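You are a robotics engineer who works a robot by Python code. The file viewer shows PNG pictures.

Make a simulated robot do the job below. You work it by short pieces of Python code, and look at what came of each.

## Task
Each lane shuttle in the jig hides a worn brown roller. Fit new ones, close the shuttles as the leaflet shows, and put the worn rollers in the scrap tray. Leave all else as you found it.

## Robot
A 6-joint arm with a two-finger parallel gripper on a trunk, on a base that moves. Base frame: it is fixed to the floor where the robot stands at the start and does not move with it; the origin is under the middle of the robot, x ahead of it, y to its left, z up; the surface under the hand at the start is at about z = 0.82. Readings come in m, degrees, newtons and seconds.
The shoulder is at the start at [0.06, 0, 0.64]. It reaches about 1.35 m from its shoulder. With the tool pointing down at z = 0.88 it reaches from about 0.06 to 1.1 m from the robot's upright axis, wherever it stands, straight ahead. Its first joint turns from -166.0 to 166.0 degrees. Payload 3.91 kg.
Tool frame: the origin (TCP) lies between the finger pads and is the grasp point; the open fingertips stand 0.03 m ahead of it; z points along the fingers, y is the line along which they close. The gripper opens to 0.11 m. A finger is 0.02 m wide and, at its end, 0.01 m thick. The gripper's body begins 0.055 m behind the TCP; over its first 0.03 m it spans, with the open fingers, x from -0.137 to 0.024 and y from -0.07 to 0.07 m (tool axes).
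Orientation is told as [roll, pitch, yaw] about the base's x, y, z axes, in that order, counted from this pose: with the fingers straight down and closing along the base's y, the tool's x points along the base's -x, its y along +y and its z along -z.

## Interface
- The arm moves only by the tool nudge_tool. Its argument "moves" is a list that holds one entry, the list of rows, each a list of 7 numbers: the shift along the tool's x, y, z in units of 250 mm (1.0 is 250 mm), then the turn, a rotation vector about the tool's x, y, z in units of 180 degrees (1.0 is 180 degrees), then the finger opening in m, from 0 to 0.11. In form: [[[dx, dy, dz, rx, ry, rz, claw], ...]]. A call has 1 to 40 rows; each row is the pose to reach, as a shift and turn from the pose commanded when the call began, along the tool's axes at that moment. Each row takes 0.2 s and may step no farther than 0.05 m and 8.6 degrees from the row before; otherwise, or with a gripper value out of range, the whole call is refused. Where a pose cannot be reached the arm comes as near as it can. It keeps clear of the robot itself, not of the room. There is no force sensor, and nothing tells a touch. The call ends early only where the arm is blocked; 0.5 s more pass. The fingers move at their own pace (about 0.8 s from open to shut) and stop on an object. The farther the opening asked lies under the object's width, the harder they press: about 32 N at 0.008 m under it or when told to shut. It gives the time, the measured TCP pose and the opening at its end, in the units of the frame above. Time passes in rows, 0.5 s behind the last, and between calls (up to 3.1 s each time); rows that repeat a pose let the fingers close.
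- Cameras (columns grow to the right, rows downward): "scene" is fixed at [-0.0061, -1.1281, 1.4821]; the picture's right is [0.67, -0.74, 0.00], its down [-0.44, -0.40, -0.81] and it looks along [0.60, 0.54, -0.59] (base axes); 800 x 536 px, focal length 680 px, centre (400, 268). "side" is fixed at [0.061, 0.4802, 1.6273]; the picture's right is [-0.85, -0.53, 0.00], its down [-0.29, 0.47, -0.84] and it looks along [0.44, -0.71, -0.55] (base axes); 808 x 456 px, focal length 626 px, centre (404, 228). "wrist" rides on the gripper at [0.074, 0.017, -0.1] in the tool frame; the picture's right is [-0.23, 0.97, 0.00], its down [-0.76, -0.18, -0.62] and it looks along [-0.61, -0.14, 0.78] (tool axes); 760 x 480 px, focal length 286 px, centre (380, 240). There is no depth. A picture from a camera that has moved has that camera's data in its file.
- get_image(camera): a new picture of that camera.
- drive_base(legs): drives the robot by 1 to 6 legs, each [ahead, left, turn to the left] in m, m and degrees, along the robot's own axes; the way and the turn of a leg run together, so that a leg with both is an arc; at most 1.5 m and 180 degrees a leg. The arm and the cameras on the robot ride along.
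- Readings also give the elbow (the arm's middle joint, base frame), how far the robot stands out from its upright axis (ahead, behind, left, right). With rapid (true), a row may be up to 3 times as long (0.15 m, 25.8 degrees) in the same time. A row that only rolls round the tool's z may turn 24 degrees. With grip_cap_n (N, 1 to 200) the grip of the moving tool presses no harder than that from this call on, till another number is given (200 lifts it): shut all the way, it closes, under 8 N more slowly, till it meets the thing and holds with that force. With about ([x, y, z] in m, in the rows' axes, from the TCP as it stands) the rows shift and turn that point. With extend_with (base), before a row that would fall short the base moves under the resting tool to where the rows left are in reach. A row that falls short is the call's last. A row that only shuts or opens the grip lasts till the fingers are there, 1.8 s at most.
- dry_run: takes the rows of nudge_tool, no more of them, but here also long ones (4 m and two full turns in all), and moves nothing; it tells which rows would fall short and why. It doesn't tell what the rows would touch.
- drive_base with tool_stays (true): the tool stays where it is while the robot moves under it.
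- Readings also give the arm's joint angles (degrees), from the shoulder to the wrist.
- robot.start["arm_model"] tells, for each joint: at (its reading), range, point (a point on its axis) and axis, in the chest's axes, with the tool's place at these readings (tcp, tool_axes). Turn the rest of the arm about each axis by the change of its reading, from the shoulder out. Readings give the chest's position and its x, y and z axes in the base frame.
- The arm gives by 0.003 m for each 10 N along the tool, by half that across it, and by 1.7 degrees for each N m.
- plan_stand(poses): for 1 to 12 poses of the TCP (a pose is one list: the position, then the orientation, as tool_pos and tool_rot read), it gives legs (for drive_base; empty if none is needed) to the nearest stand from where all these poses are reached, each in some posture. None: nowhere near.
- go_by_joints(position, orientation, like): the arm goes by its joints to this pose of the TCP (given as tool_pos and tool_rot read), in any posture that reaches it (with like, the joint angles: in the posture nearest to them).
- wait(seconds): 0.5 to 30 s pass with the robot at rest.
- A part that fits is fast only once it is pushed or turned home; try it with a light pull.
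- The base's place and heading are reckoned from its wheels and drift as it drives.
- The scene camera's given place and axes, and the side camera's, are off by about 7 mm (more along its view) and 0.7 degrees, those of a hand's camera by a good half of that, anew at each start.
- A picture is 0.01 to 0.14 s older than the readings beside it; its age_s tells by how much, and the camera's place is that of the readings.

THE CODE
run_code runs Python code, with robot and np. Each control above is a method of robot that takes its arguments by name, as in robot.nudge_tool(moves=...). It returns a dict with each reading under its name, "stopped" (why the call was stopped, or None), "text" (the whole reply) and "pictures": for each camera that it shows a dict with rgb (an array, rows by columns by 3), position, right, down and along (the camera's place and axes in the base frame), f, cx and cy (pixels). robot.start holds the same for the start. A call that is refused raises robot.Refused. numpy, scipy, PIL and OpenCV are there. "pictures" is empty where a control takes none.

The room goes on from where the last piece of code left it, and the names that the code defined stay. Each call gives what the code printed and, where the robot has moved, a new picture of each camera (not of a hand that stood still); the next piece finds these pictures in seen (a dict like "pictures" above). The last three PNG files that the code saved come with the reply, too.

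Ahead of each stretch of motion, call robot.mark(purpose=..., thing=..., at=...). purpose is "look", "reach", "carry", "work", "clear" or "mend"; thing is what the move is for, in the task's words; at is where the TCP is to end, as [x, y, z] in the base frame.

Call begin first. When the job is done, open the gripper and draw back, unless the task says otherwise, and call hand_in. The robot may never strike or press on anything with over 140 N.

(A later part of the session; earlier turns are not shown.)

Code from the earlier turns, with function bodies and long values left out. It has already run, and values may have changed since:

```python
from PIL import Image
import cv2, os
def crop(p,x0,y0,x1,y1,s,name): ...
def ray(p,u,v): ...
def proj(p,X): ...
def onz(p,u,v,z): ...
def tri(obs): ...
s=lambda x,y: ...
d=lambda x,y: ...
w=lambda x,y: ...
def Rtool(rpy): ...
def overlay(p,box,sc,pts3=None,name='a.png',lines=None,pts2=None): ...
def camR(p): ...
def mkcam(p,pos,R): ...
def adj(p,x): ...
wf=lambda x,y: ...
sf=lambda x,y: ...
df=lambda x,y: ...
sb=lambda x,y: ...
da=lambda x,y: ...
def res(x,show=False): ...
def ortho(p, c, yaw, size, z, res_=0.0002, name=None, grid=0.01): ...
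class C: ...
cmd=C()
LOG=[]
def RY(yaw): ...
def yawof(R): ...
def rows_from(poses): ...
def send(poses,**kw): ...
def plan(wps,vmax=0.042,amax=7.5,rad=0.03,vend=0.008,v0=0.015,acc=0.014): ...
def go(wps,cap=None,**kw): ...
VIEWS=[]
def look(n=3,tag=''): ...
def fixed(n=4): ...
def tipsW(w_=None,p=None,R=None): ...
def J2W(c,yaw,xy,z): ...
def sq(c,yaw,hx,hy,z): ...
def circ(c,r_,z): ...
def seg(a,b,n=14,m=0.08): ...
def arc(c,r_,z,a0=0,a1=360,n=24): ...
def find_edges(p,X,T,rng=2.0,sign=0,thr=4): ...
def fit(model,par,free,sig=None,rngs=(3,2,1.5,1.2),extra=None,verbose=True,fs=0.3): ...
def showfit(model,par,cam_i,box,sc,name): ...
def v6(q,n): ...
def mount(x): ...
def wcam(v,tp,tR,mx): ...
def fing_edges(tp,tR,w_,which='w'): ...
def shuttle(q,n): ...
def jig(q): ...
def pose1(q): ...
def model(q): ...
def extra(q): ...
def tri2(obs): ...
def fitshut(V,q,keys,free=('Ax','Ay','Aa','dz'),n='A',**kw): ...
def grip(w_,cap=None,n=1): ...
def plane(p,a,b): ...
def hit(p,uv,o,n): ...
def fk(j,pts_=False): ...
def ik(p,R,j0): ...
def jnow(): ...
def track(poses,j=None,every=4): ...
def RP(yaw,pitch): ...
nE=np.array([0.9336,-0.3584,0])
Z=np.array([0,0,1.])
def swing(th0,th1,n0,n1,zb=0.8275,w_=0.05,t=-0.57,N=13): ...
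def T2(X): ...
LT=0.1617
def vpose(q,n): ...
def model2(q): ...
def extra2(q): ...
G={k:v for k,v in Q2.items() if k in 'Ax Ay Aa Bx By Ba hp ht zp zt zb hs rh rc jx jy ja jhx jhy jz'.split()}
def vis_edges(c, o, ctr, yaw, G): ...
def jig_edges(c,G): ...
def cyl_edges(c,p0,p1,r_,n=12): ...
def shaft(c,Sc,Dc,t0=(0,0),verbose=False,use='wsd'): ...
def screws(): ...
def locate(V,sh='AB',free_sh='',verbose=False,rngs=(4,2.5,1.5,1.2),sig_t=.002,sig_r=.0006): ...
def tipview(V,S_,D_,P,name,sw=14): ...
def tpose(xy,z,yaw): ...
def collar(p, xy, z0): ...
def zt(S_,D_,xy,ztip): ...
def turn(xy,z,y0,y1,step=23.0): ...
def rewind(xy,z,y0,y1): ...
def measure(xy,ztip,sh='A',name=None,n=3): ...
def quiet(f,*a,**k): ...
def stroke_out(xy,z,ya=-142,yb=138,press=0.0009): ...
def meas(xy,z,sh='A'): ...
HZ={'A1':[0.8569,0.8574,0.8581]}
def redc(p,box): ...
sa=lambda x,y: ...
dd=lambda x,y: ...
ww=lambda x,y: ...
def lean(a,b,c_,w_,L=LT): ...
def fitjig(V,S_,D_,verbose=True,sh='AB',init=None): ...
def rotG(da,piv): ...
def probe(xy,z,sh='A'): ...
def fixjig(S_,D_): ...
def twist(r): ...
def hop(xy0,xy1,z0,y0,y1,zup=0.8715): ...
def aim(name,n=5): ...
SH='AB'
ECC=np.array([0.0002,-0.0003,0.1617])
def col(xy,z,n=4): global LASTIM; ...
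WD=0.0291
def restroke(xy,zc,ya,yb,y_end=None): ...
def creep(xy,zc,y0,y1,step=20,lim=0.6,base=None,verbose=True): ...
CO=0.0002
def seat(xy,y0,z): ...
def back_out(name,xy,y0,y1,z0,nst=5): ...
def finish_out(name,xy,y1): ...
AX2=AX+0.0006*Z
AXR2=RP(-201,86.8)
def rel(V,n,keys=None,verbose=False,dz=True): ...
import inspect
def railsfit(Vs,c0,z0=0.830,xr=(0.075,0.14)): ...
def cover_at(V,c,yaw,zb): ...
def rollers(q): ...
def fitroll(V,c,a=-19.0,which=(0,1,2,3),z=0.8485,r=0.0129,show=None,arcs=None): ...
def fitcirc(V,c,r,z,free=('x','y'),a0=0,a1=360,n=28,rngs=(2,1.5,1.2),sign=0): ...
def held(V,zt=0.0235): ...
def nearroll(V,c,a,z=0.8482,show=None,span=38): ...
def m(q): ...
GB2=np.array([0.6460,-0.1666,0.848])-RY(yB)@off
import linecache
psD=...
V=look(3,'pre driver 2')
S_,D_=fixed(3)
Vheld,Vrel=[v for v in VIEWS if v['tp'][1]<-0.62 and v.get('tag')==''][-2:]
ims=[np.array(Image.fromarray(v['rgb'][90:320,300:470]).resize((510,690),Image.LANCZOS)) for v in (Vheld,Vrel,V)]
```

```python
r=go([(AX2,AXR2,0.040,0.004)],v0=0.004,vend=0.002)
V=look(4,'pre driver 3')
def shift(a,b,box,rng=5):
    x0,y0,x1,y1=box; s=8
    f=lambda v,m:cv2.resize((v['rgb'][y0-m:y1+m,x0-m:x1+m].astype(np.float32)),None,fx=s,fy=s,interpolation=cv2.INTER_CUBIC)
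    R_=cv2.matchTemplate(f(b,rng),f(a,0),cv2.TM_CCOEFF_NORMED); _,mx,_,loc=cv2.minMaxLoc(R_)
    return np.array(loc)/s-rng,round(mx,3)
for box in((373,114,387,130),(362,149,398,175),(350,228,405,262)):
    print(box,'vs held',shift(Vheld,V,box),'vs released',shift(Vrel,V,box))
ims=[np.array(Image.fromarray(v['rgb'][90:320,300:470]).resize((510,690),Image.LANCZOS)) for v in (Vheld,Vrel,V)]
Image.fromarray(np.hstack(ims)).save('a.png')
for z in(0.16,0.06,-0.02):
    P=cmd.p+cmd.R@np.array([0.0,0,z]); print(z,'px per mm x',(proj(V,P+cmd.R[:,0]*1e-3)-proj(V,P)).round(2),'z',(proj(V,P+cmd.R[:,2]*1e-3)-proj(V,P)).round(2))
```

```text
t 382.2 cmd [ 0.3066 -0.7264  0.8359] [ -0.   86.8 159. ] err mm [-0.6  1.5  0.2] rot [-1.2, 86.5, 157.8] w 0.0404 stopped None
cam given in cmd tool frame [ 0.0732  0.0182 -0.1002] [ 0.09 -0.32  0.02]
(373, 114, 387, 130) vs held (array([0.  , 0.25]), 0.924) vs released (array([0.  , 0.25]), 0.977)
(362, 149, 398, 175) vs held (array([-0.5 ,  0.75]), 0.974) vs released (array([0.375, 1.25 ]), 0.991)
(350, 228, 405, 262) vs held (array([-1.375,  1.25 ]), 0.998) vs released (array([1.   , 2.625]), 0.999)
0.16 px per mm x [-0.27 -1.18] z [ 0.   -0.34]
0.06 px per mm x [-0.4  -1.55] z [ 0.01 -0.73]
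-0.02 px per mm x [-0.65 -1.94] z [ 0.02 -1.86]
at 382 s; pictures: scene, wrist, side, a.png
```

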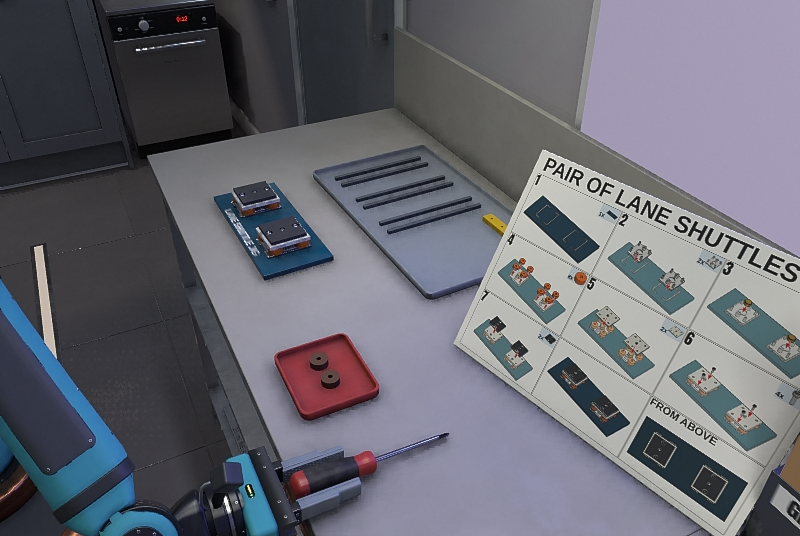

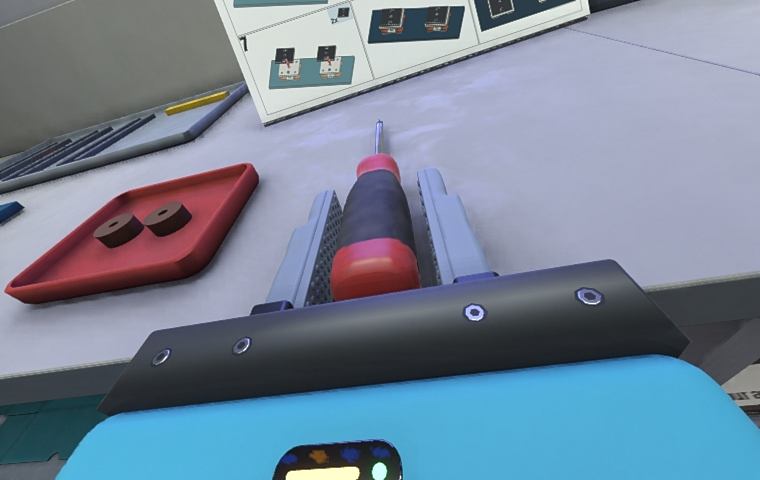

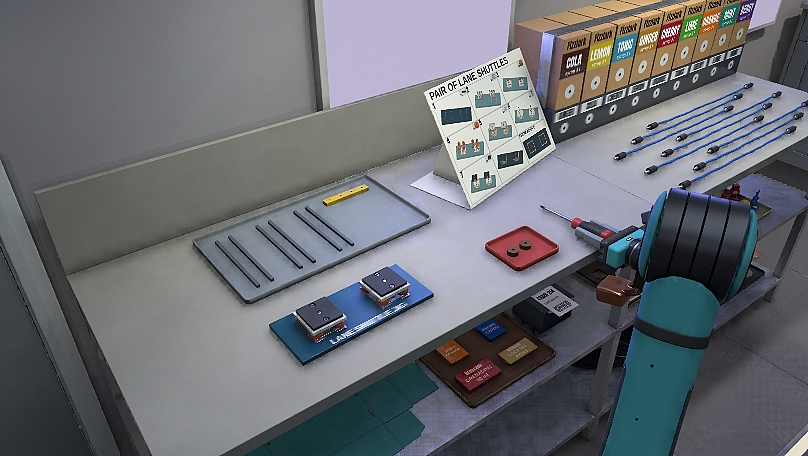

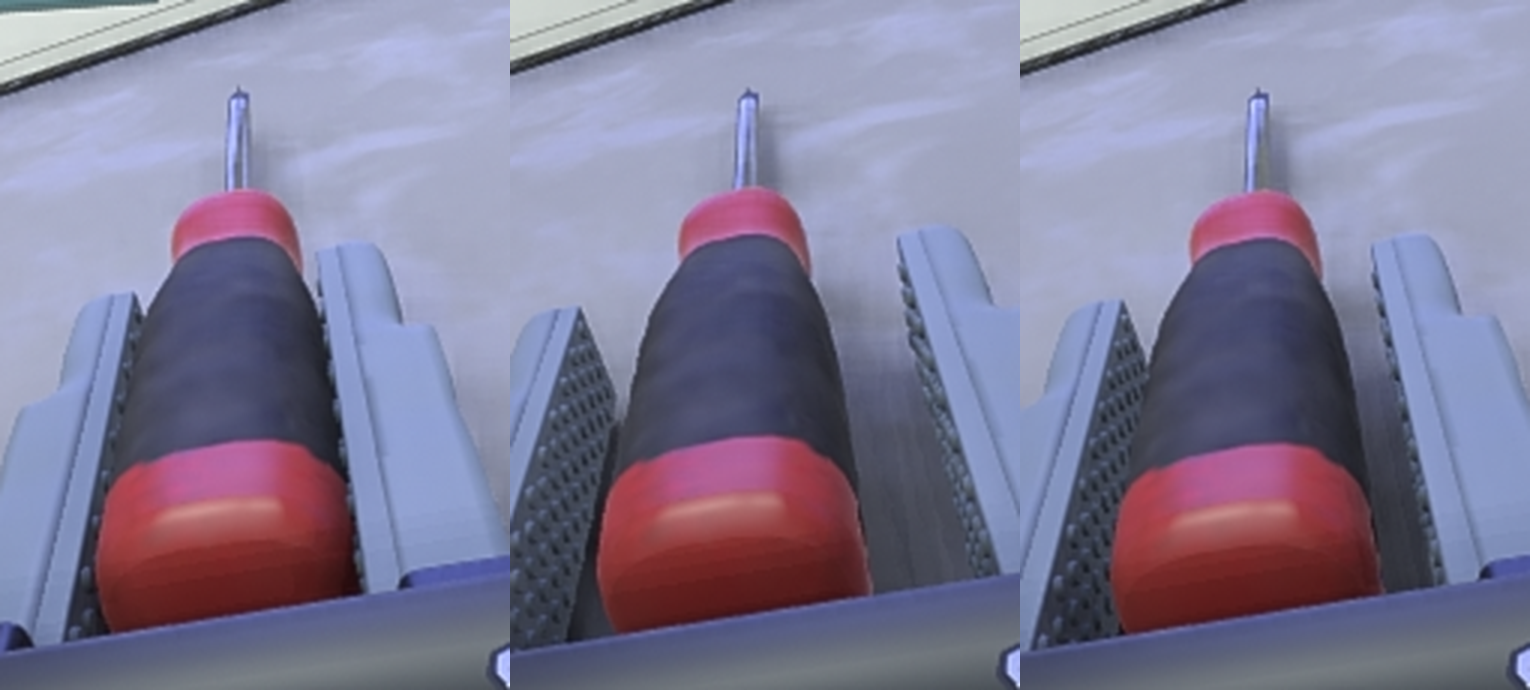

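```python
print({k:np.round(v,5).tolist() for k,v in HZ.items()})
r=grip(0.0,200)
V=look(3,'driver held 2')
for box in((373,114,387,130),(362,149,398,175),(350,228,405,262)):
    print(box,'vs held',shift(Vheld,V,box))
assert abs(r['width']-0.0291)<0.001
TA1=np.array([0.5724,-0.2976])
robot.mark(purpose='carry',thing='screwdriver, to the front screw of the right shuttle',at=[*TA1,0.868+LT])
ps=plan([(AX2+0.055*Z-0.008*nE,RP(-201,82),0.0),([0.34,-0.62,1.02],RP(-198,45),0.0),([0.54,-0.34,1.068],RP(-160,3),0.0),([*TA1,1.05],RY(-140),0.0),([*TA1,0.872+LT],RY(-125),0.0)],rad=0.05,amax=8,v0=0.01)
ps+=rewind(TA1,0.871,-125,138)
print(len(ps)); track(ps,every=4); print(min((p+R[:,2]*LT)[2] for p,R,_ in ps[3:]))
print(robot.dry_run(moves=[rows_from(ps[:40])])['text'][:300])
```

```text
{'A1': [0.8569, 0.8574, 0.8581, 0.85863, 0.85916, 0.85946, 0.85736], 'A2': [0.8568, 0.8572, 0.85775, 0.8584, 0.8587, 0.85925, 0.8592], 'B2': [0.85635, 0.857, 0.8576, 0.85815, 0.8585, 0.85905, 0.8588], 'B1': [0.85615, 0.85645, 0.8569, 0.85765, 0.85815, 0.8584]}
t 382.7 cmd [ 0.3066 -0.7264  0.8359] [ -0.   86.8 159. ] err mm [-0.4  1.3  0.3] rot [-1.9, 86.5, 157.1] w 0.0293 stopped None
cam given in cmd tool frame [ 0.0735  0.0184 -0.0998] [ 0.1  -0.45  0.07]
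(373, 114, 387, 130) vs held (array([-0.375,  0.125]), 0.805)
(362, 149, 398, 175) vs held (array([-0.375,  0.375]), 0.981)
(350, 228, 405, 262) vs held (array([-0.125,  0.75 ]), 0.997)
32
0 [ 0.304 -0.726  0.852] [ 85.  17. 115. 104.  68.  47.] dj 2 
4 [ 0.322 -0.667  0.962] [ 81.   4. 108.  70.  56.  80.] dj 12 
8 [ 0.385 -0.557  1.031] [ 69.  -2. 101.  33.  63. 110.] dj 6 
12 [ 0.479 -0.426  1.053] [ 49.  -4.  97.  12.  76. 120.] dj 5 
16 [ 0.559 -0.315  1.057] [ 33.  -1.  92.   1.  88. 116.] dj 5 
20 [ 0.573 -0.298  1.033] [30. -0. 95.  0. 86. 73.] dj 22 
24 [ 0.573 -0.297  1.033] [ 30.  -0.  95.   0.  86. -15.] dj 22 
28 [ 0.572 -0.297  1.033] [  30.   -0.   95.    0.   86. -102.] dj 22 
31 [ 0.572 -0.298  1.033] [  30.   -0.   95.    0.   86. -168.] dj 22 
0.871
would fall short: row 25, 26, 27, 28, 29, 30, 31, 32 (row 25: joint 4 at its end (1 is at the shoulder); short by 0.001 m and 162.0 degrees; another posture of the arm reaches the last pose; with extend_with the robot looks for a place from which the rows are in reach)
at 383 s; pictures: scene, wrist, side
```

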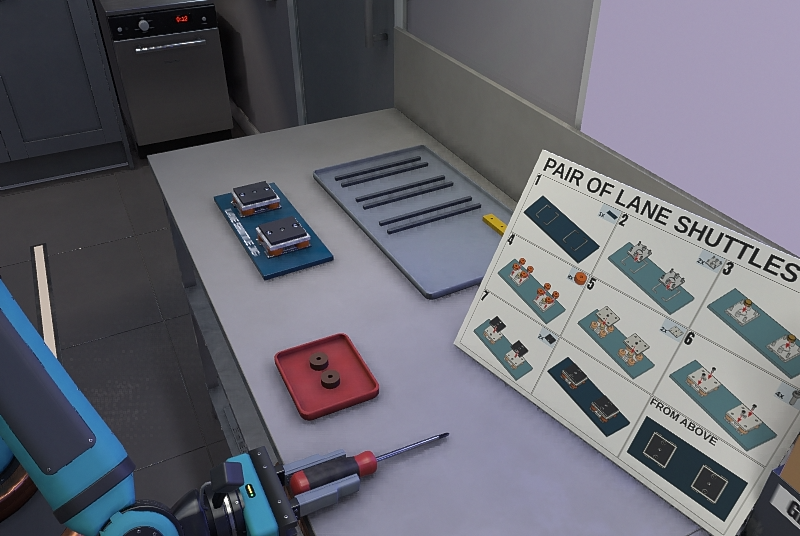

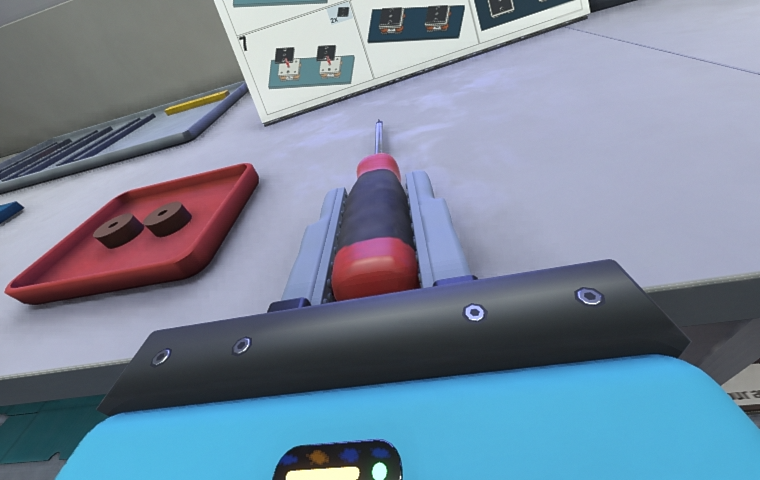

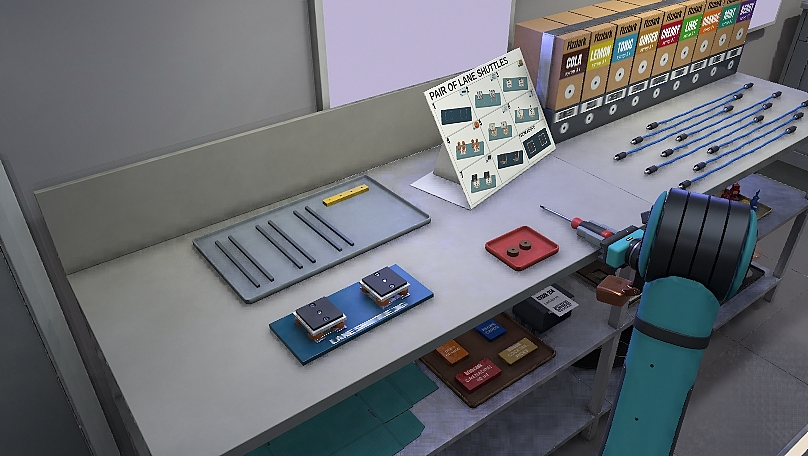

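```python
ps=plan([(AX2+0.055*Z-0.008*nE,RP(-201,82),0.0),([0.34,-0.62,1.02],RP(-198,45),0.0),([0.54,-0.34,1.068],RP(-160,3),0.0),([*TA1,1.05],RY(-140),0.0),([*TA1,0.870+LT],RY(-125),0.0)],rad=0.05,amax=8,v0=0.01)
print(robot.dry_run(moves=[rows_from(ps)])['text'][:300])
r=send(ps)
WD=r['width']
T1,so,V=aim('A1'); print(T1,{k:round(float(G[k]),4) for k in G if k[0] in 'ABj'})
```

```text
every row is in reach
t 387.2 cmd [ 0.5724 -0.2976  1.0317] [   0.    0. -125.] err mm [-0.6 -0.3  0.4] rot [-0.3, -0.1, -125.0] w 0.0293 stopped None
located: tool-cmd mm [-0.95  0.21 -1.63] deg [-0.    0.    0.26] n 131 {'A': [0.5949, -0.3058, -18.3094]}
shaft in tool mm 0.79 -0.13 r [np.float64(2.83), np.float64(2.99), np.float64(2.74)] tip [ 0.5718 -0.2967  0.8684]
A1 screw [ 0.5726 -0.2983] tip-screw mm [-0.77  1.6 ] tip-cmd [-0.49  0.59] collar [0.8691 0.8681] cmd z 0.87
[ 0.573  -0.2989] {'Ax': 0.595, 'Ay': -0.3057, 'Aa': -18.2911, 'Bx': 0.645, 'By': -0.1665, 'Ba': -19.7396, 'jx': 0.6194, 'jy': -0.2357, 'ja': -19.5597, 'jhx': 0.0609, 'jhy': 0.148, 'jz': 0.8315}
at 387 s; pictures: scene, wrist, side, a.png
```

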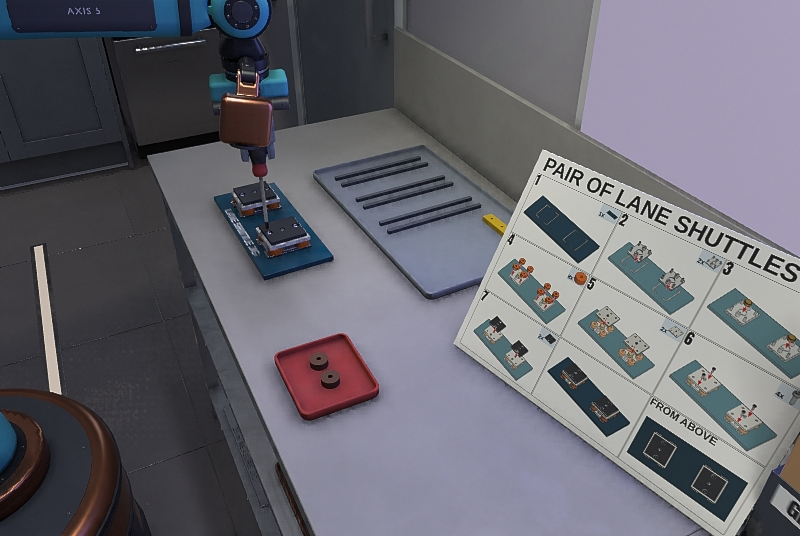

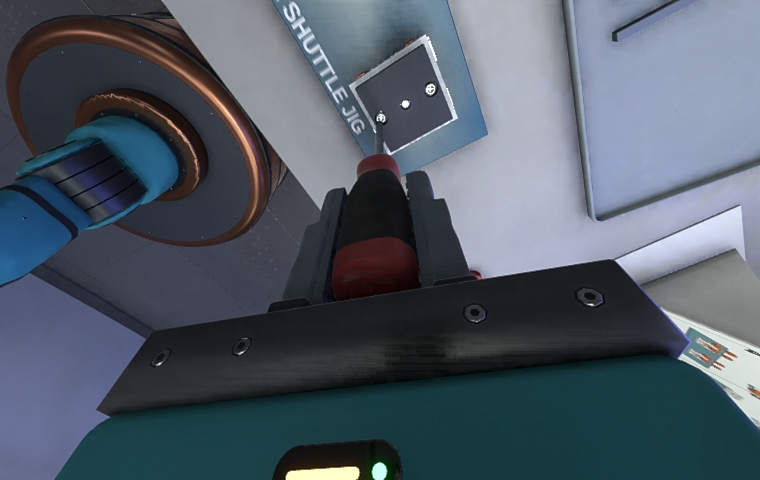

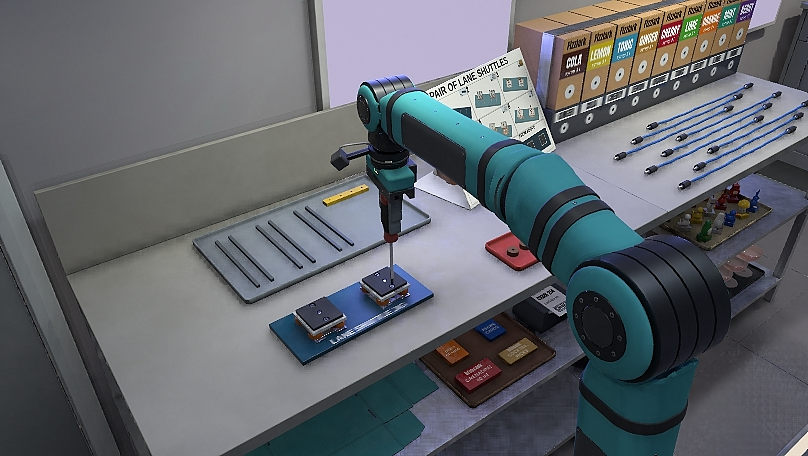

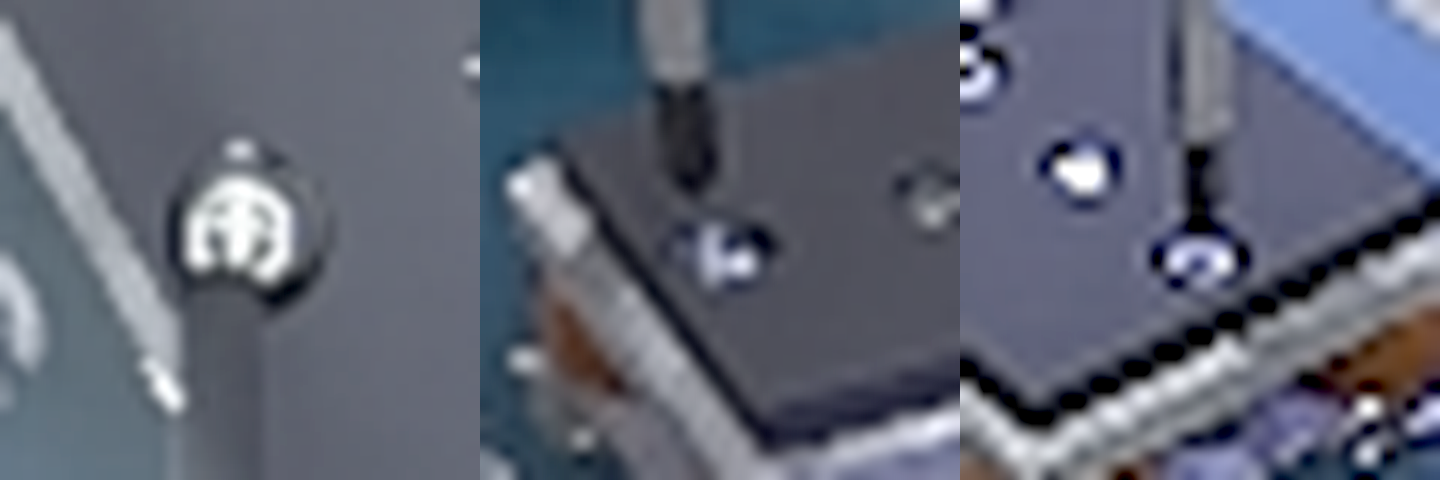

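```python
ECC=np.array([0.0006,-0.0002,0.1617])
TA1=np.array([0.5732,-0.2984])
robot.mark(purpose='work',thing='front screw of the right shuttle, screw home',at=[*TA1,0.856+LT])
ps=[tpose(TA1,0.870,-117)]+rewind(TA1,0.870,-117,138)
r=send(ps)
T1,so,V=aim('A1'); print(T1)
```

```text
t 390.2 cmd [ 0.5726 -0.2981  1.0317] [  0.   0. 138.] err mm [0.1 0.3 0.3] rot [0.0, 0.0, 137.7] w 0.0293 stopped None
located: tool-cmd mm [-0.29 -0.06 -0.82] deg [ 0.07 -0.   -0.25] n 281 {'A': [0.595, -0.3059, -18.5304]}
shaft in tool mm 0.15 -0.45 r [np.float64(2.95), np.float64(3.0), np.float64(2.76)] tip [ 0.5727 -0.2978  0.8692]
A1 screw [ 0.5727 -0.2982] tip-screw mm [0.05 0.46] tip-cmd [-0.45  0.62] collar [0.869  0.8684] cmd z 0.87
[ 0.5731 -0.2989]
at 390 s; pictures: scene, wrist, side, a.png
```

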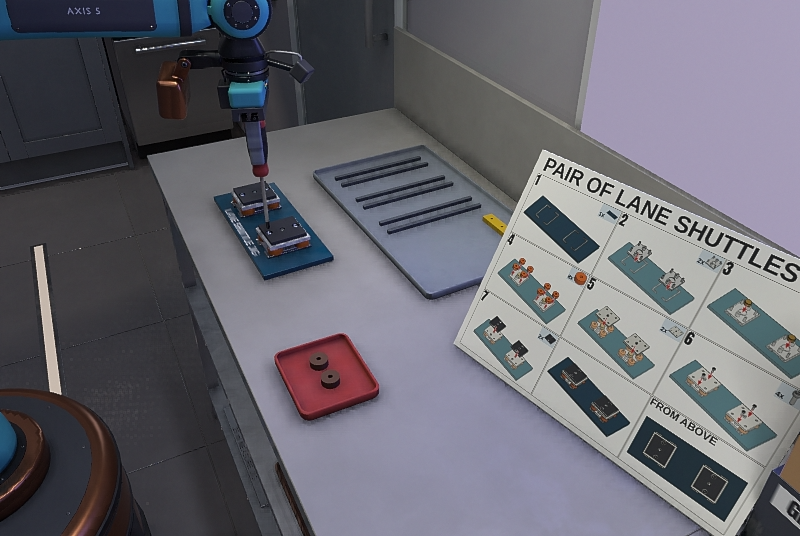

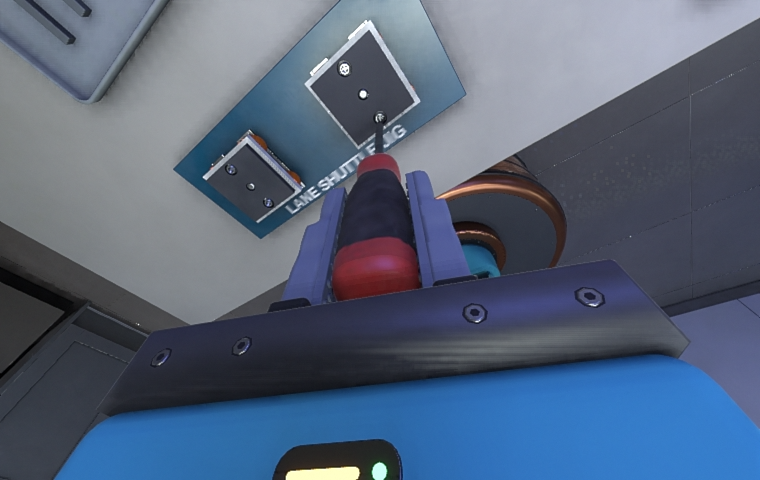

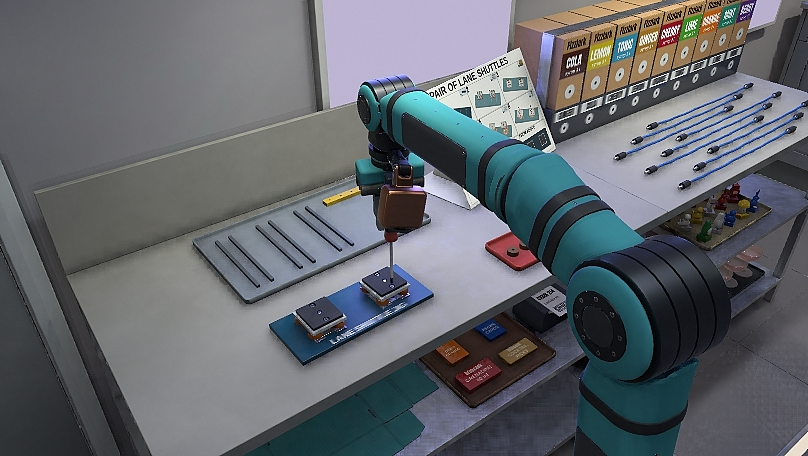

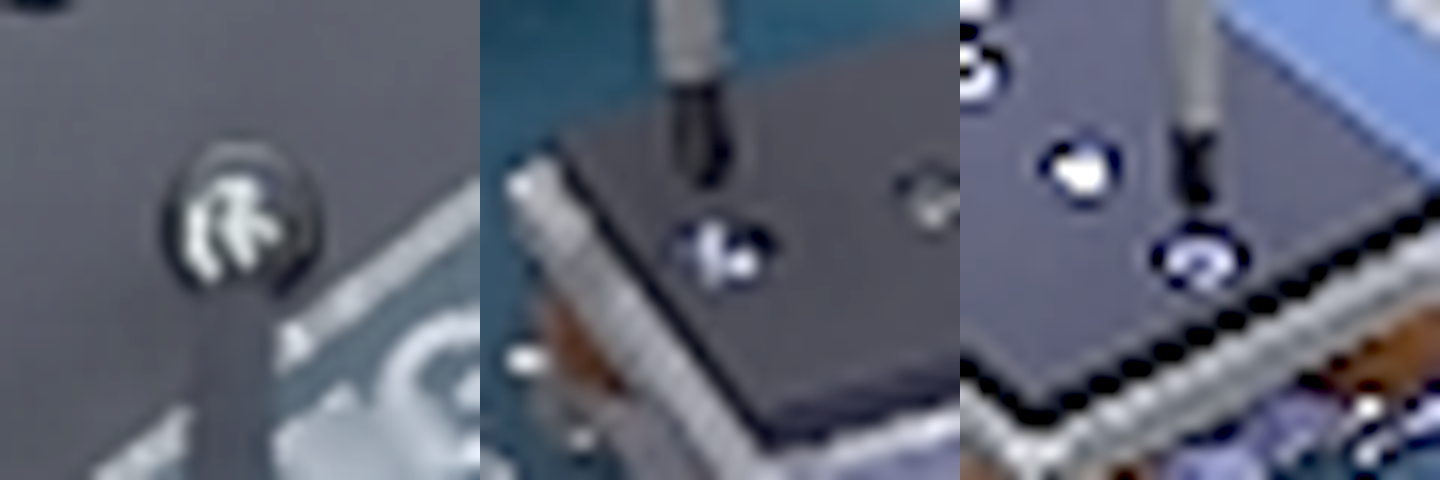

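```python
ECC=np.array([0.0004,-0.0003,0.1617])
TA1=np.array([0.5729,-0.2987]); HI={}
r=quiet(send,[tpose(TA1,0.867,138),tpose(TA1,0.8635,138),tpose(TA1,0.8605,138),tpose(TA1,0.8583,138)])
z0,ok=col(TA1,0.859,6); HI['A1']=[z0]; im0=LASTIM
y,ok=creep(TA1,0.8582,138,46,step=23)
z1,ok2=col(TA1,0.859,6); HI['A1'].append(z1)
Image.fromarray(np.vstack([im0,LASTIM])).save('a.png')
```

```text
t 391.4 yaw 138 twist 0.2 collar 0.85940 cmd 0.8583 jig -19.62 w 0.0293 None
[(115, np.float64(0.1)), (92, np.float64(0.0)), (69, np.float64(0.2)), (46, np.float64(0.2))]
t 394.8 yaw 46 twist 0.2 collar 0.85880 cmd 0.8582 jig -19.64 w 0.0293 None
at 395 s; pictures: scene, wrist, side, a.png
```

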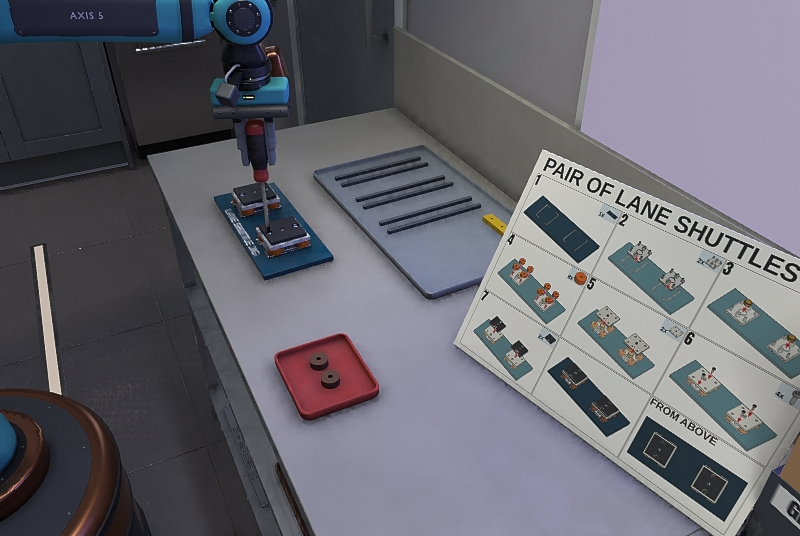

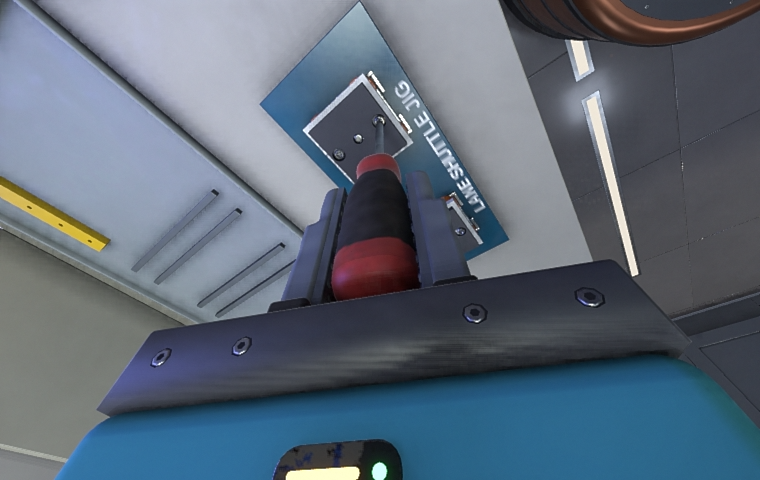

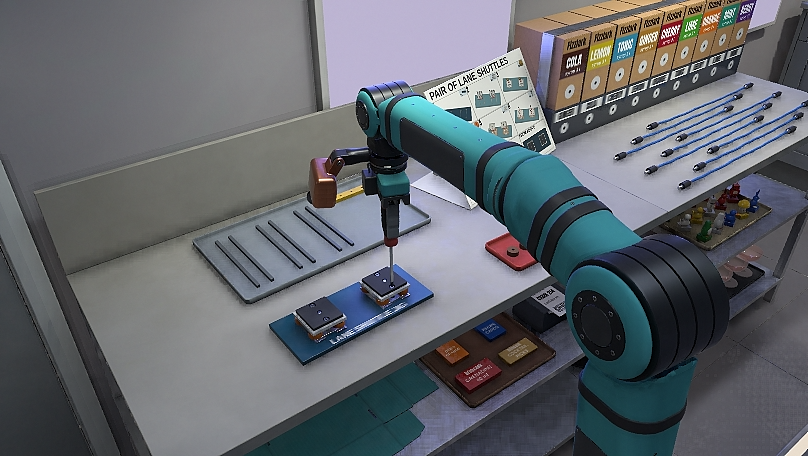

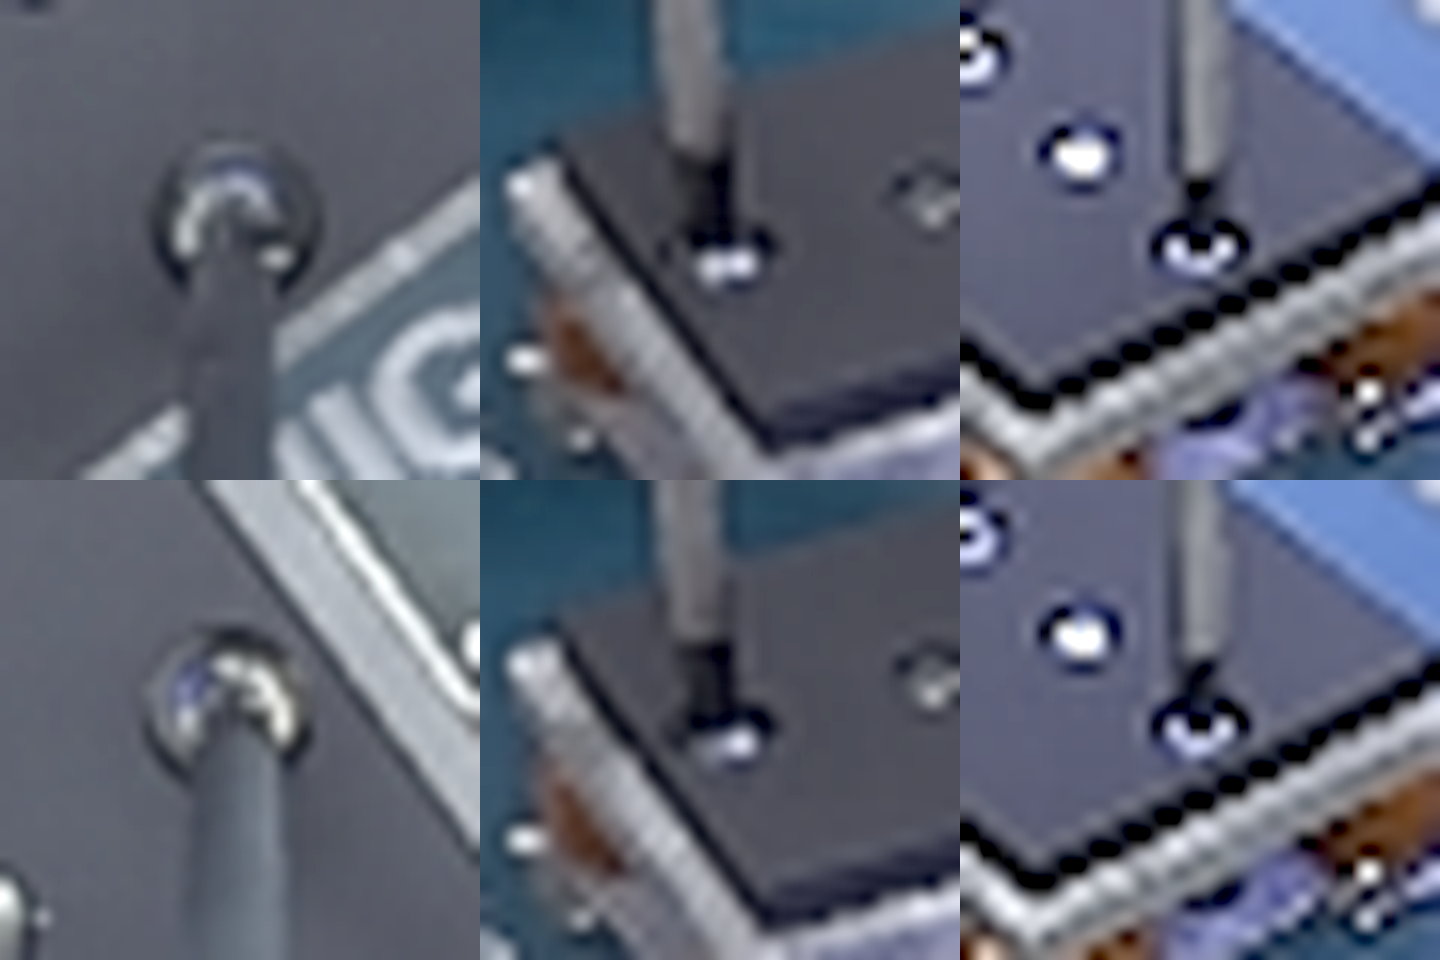

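```python
def wz(sh):
    c,o=quiet(locate,VIEWS[-1],free_sh=sh); return float((c['ap']+c['aR']@ECC)[2])
HW={'A1':[]}
r=quiet(send,turn(TA1,0.8579,46,-198))
z1,ok=col(TA1,0.8585,6); HI['A1'].append(z1); HW['A1'].append(wz('A')); im0=LASTIM
if ok:
    r=quiet(send,restroke(TA1,z1-0.0010,132,-198))
    z2,ok=col(TA1,0.858,6); HI['A1'].append(z2); HW['A1'].append(wz('A'))
print(np.round(HW['A1'],5))
Image.fromarray(np.vstack([im0,LASTIM])).save('a.png')
```

```text
t 397.8 yaw 162 twist 0.1 collar 0.85820 cmd 0.8579 jig -19.63 w 0.0293 None
t 405.3 yaw 162 twist -0.0 collar 0.85760 cmd 0.8572 jig -19.63 w 0.0293 None
[0.8587 0.858 ]
at 405 s; pictures: scene, wrist, side, a.png
```

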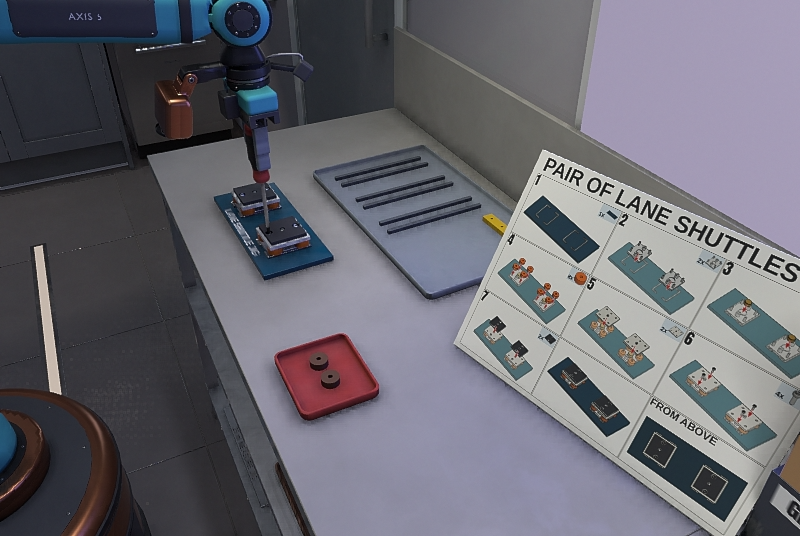

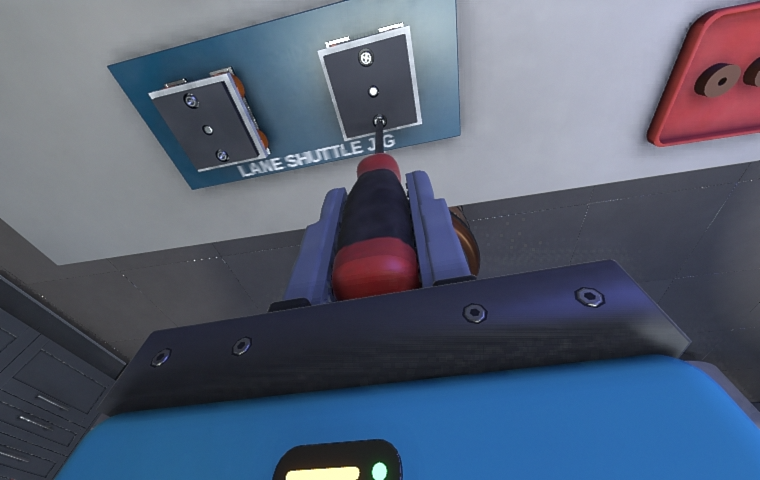

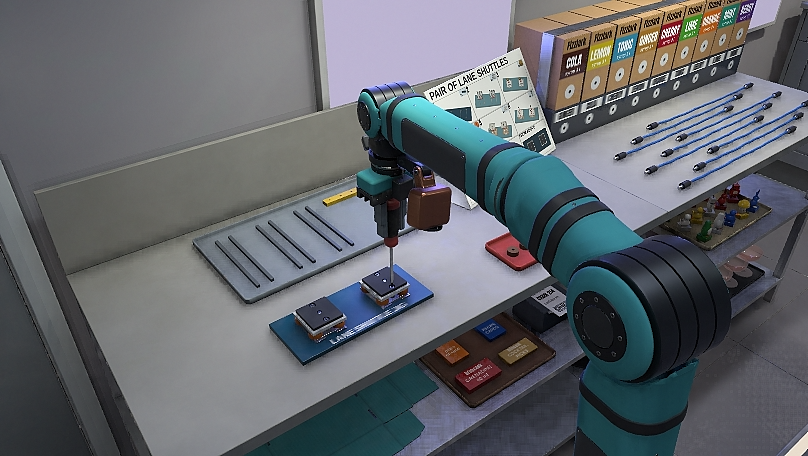

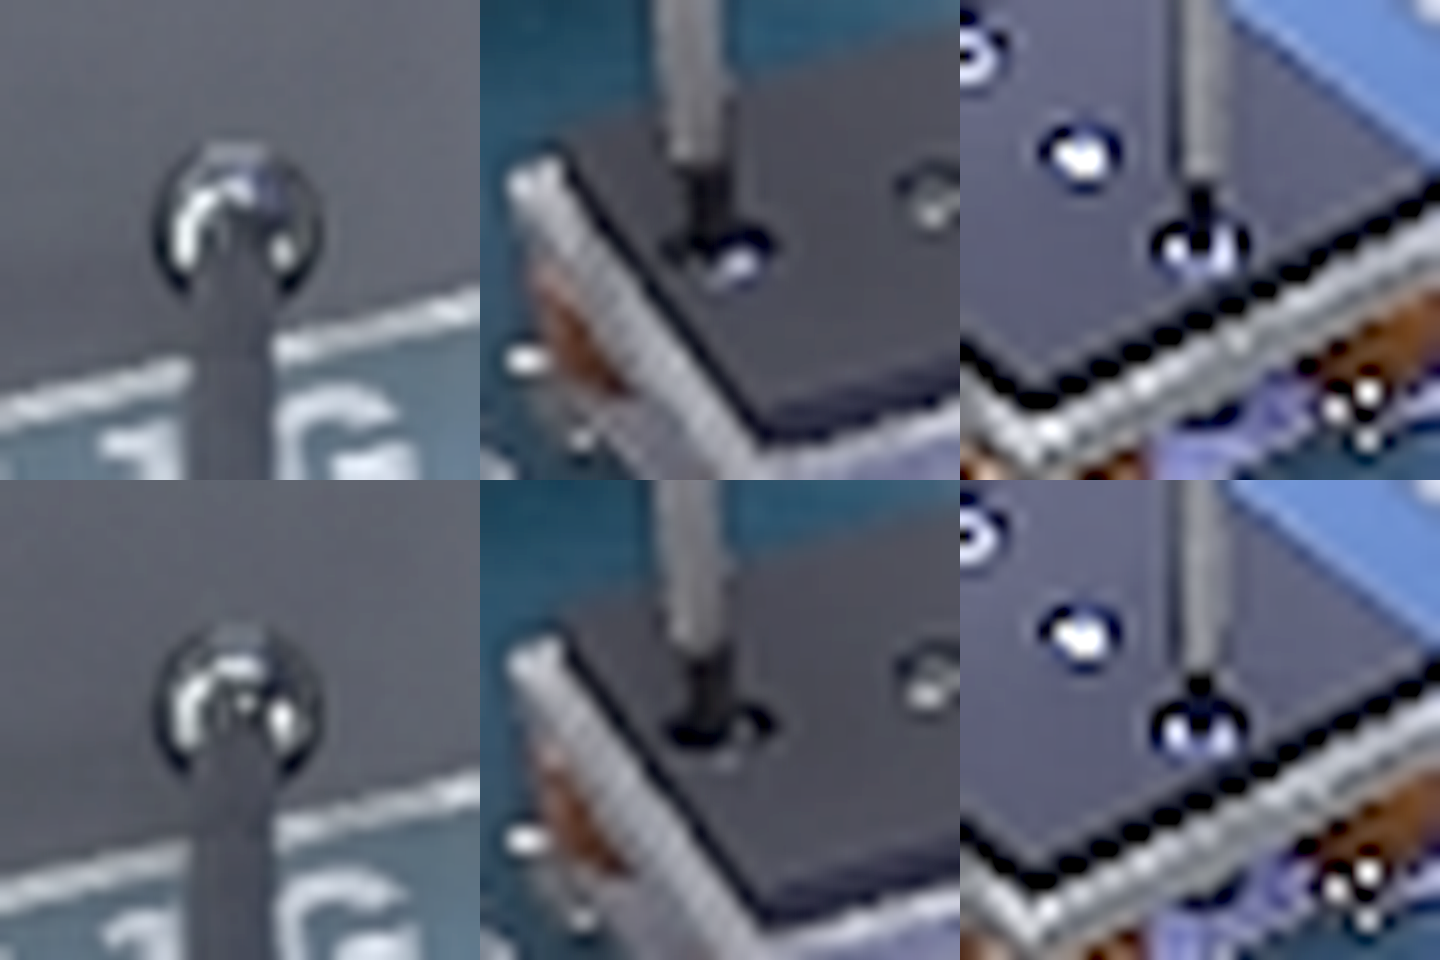

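```python
r=quiet(send,restroke(TA1,z2-0.0010,82,-198))
z3,ok=col(TA1,0.857,6); HI['A1'].append(z3); HW['A1'].append(wz('A'))
print(np.round(HI['A1'],5),np.round(HW['A1'],5))
Image.fromarray(LASTIM).save('a.png')
```

```text
t 412.0 yaw 162 twist 0.1 collar 0.85695 cmd 0.8566 jig -19.64 w 0.0293 None
[0.8594 0.8588 0.8582 0.8576 0.8569] [0.8587 0.858  0.8576]
at 412 s; pictures: scene, wrist, side, a.png
```

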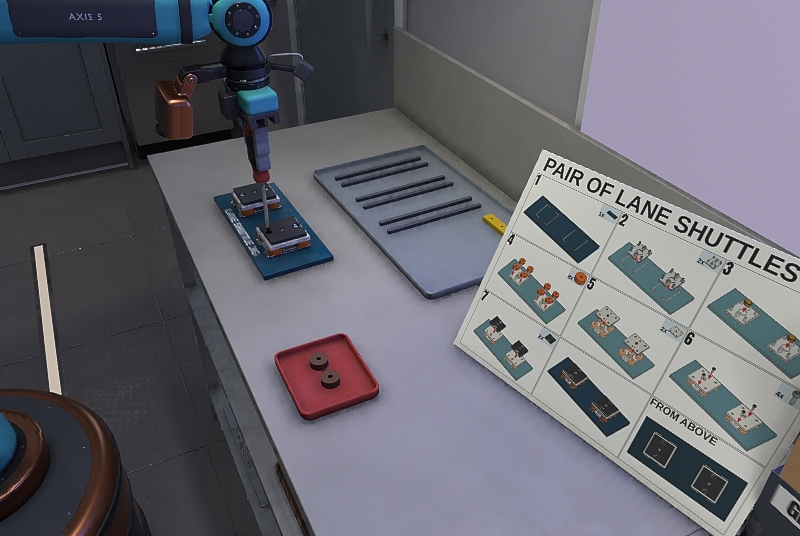

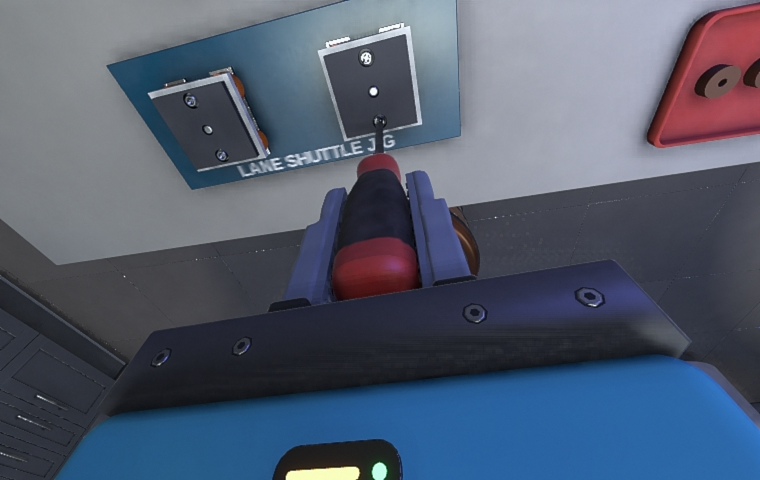

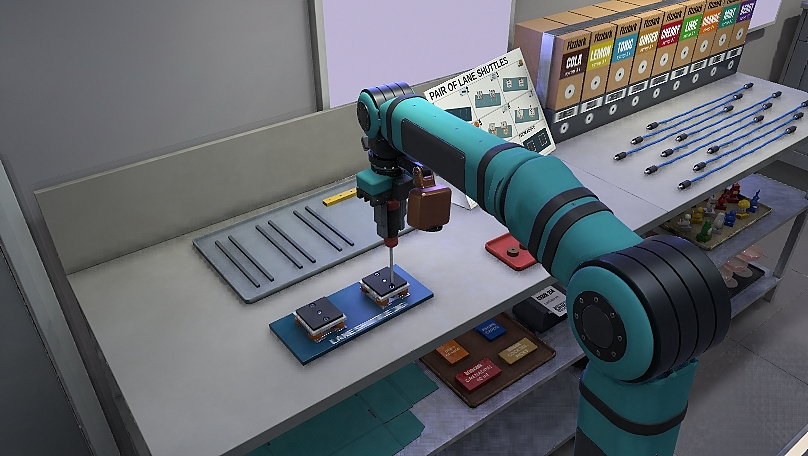

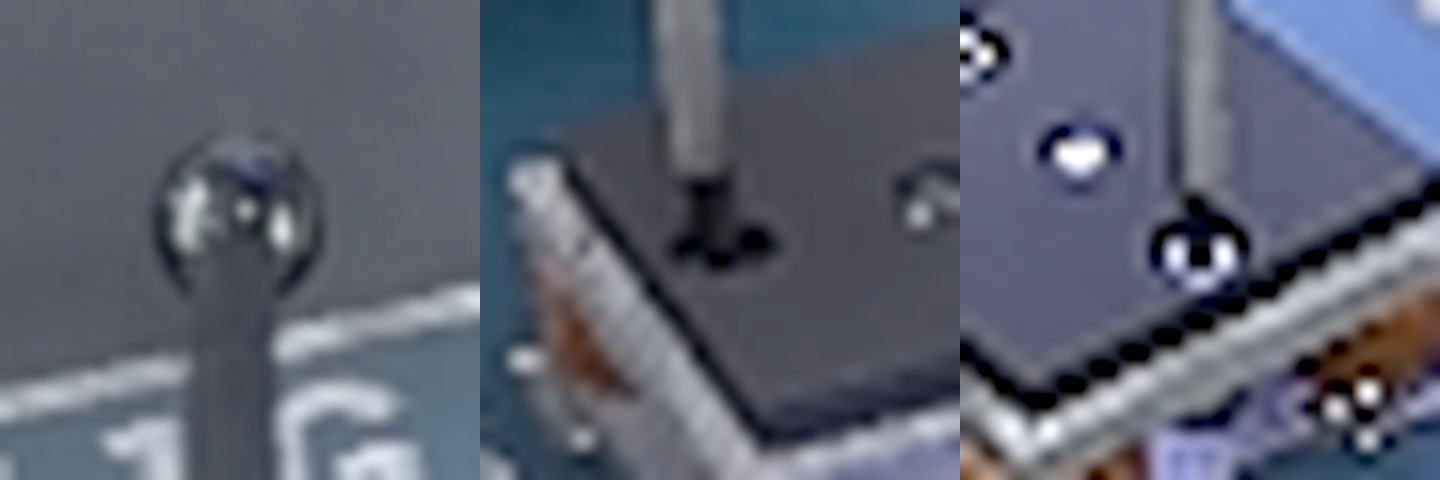

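```python
zc=z3-0.0011
r=quiet(send,restroke(TA1,zc,82,-198,-88)); print(twist(r))
y,ok=creep(TA1,zc,-88,-198,step=22)
z4,ok=col(TA1,0.8565,6); HI['A1'].append(z4); HW['A1'].append(wz('A'))
print(np.round(HI['A1'],5),np.round(HW['A1'],5))
Image.fromarray(LASTIM).save('a.png')
```

```text
0.19999999999998863
[(-110, np.float64(-0.0)), (-132, np.float64(0.1)), (-154, np.float64(0.3)), (-176, np.float64(0.3)), (-198, np.float64(0.3))]
t 421.5 yaw 162 twist 0.3 collar 0.85610 cmd 0.8558 jig -19.65 w 0.0293 None
[0.8594 0.8588 0.8582 0.8576 0.8569 0.8561] [0.8587 0.858  0.8576 0.8575]
at 422 s; pictures: scene, wrist, side, a.png
```

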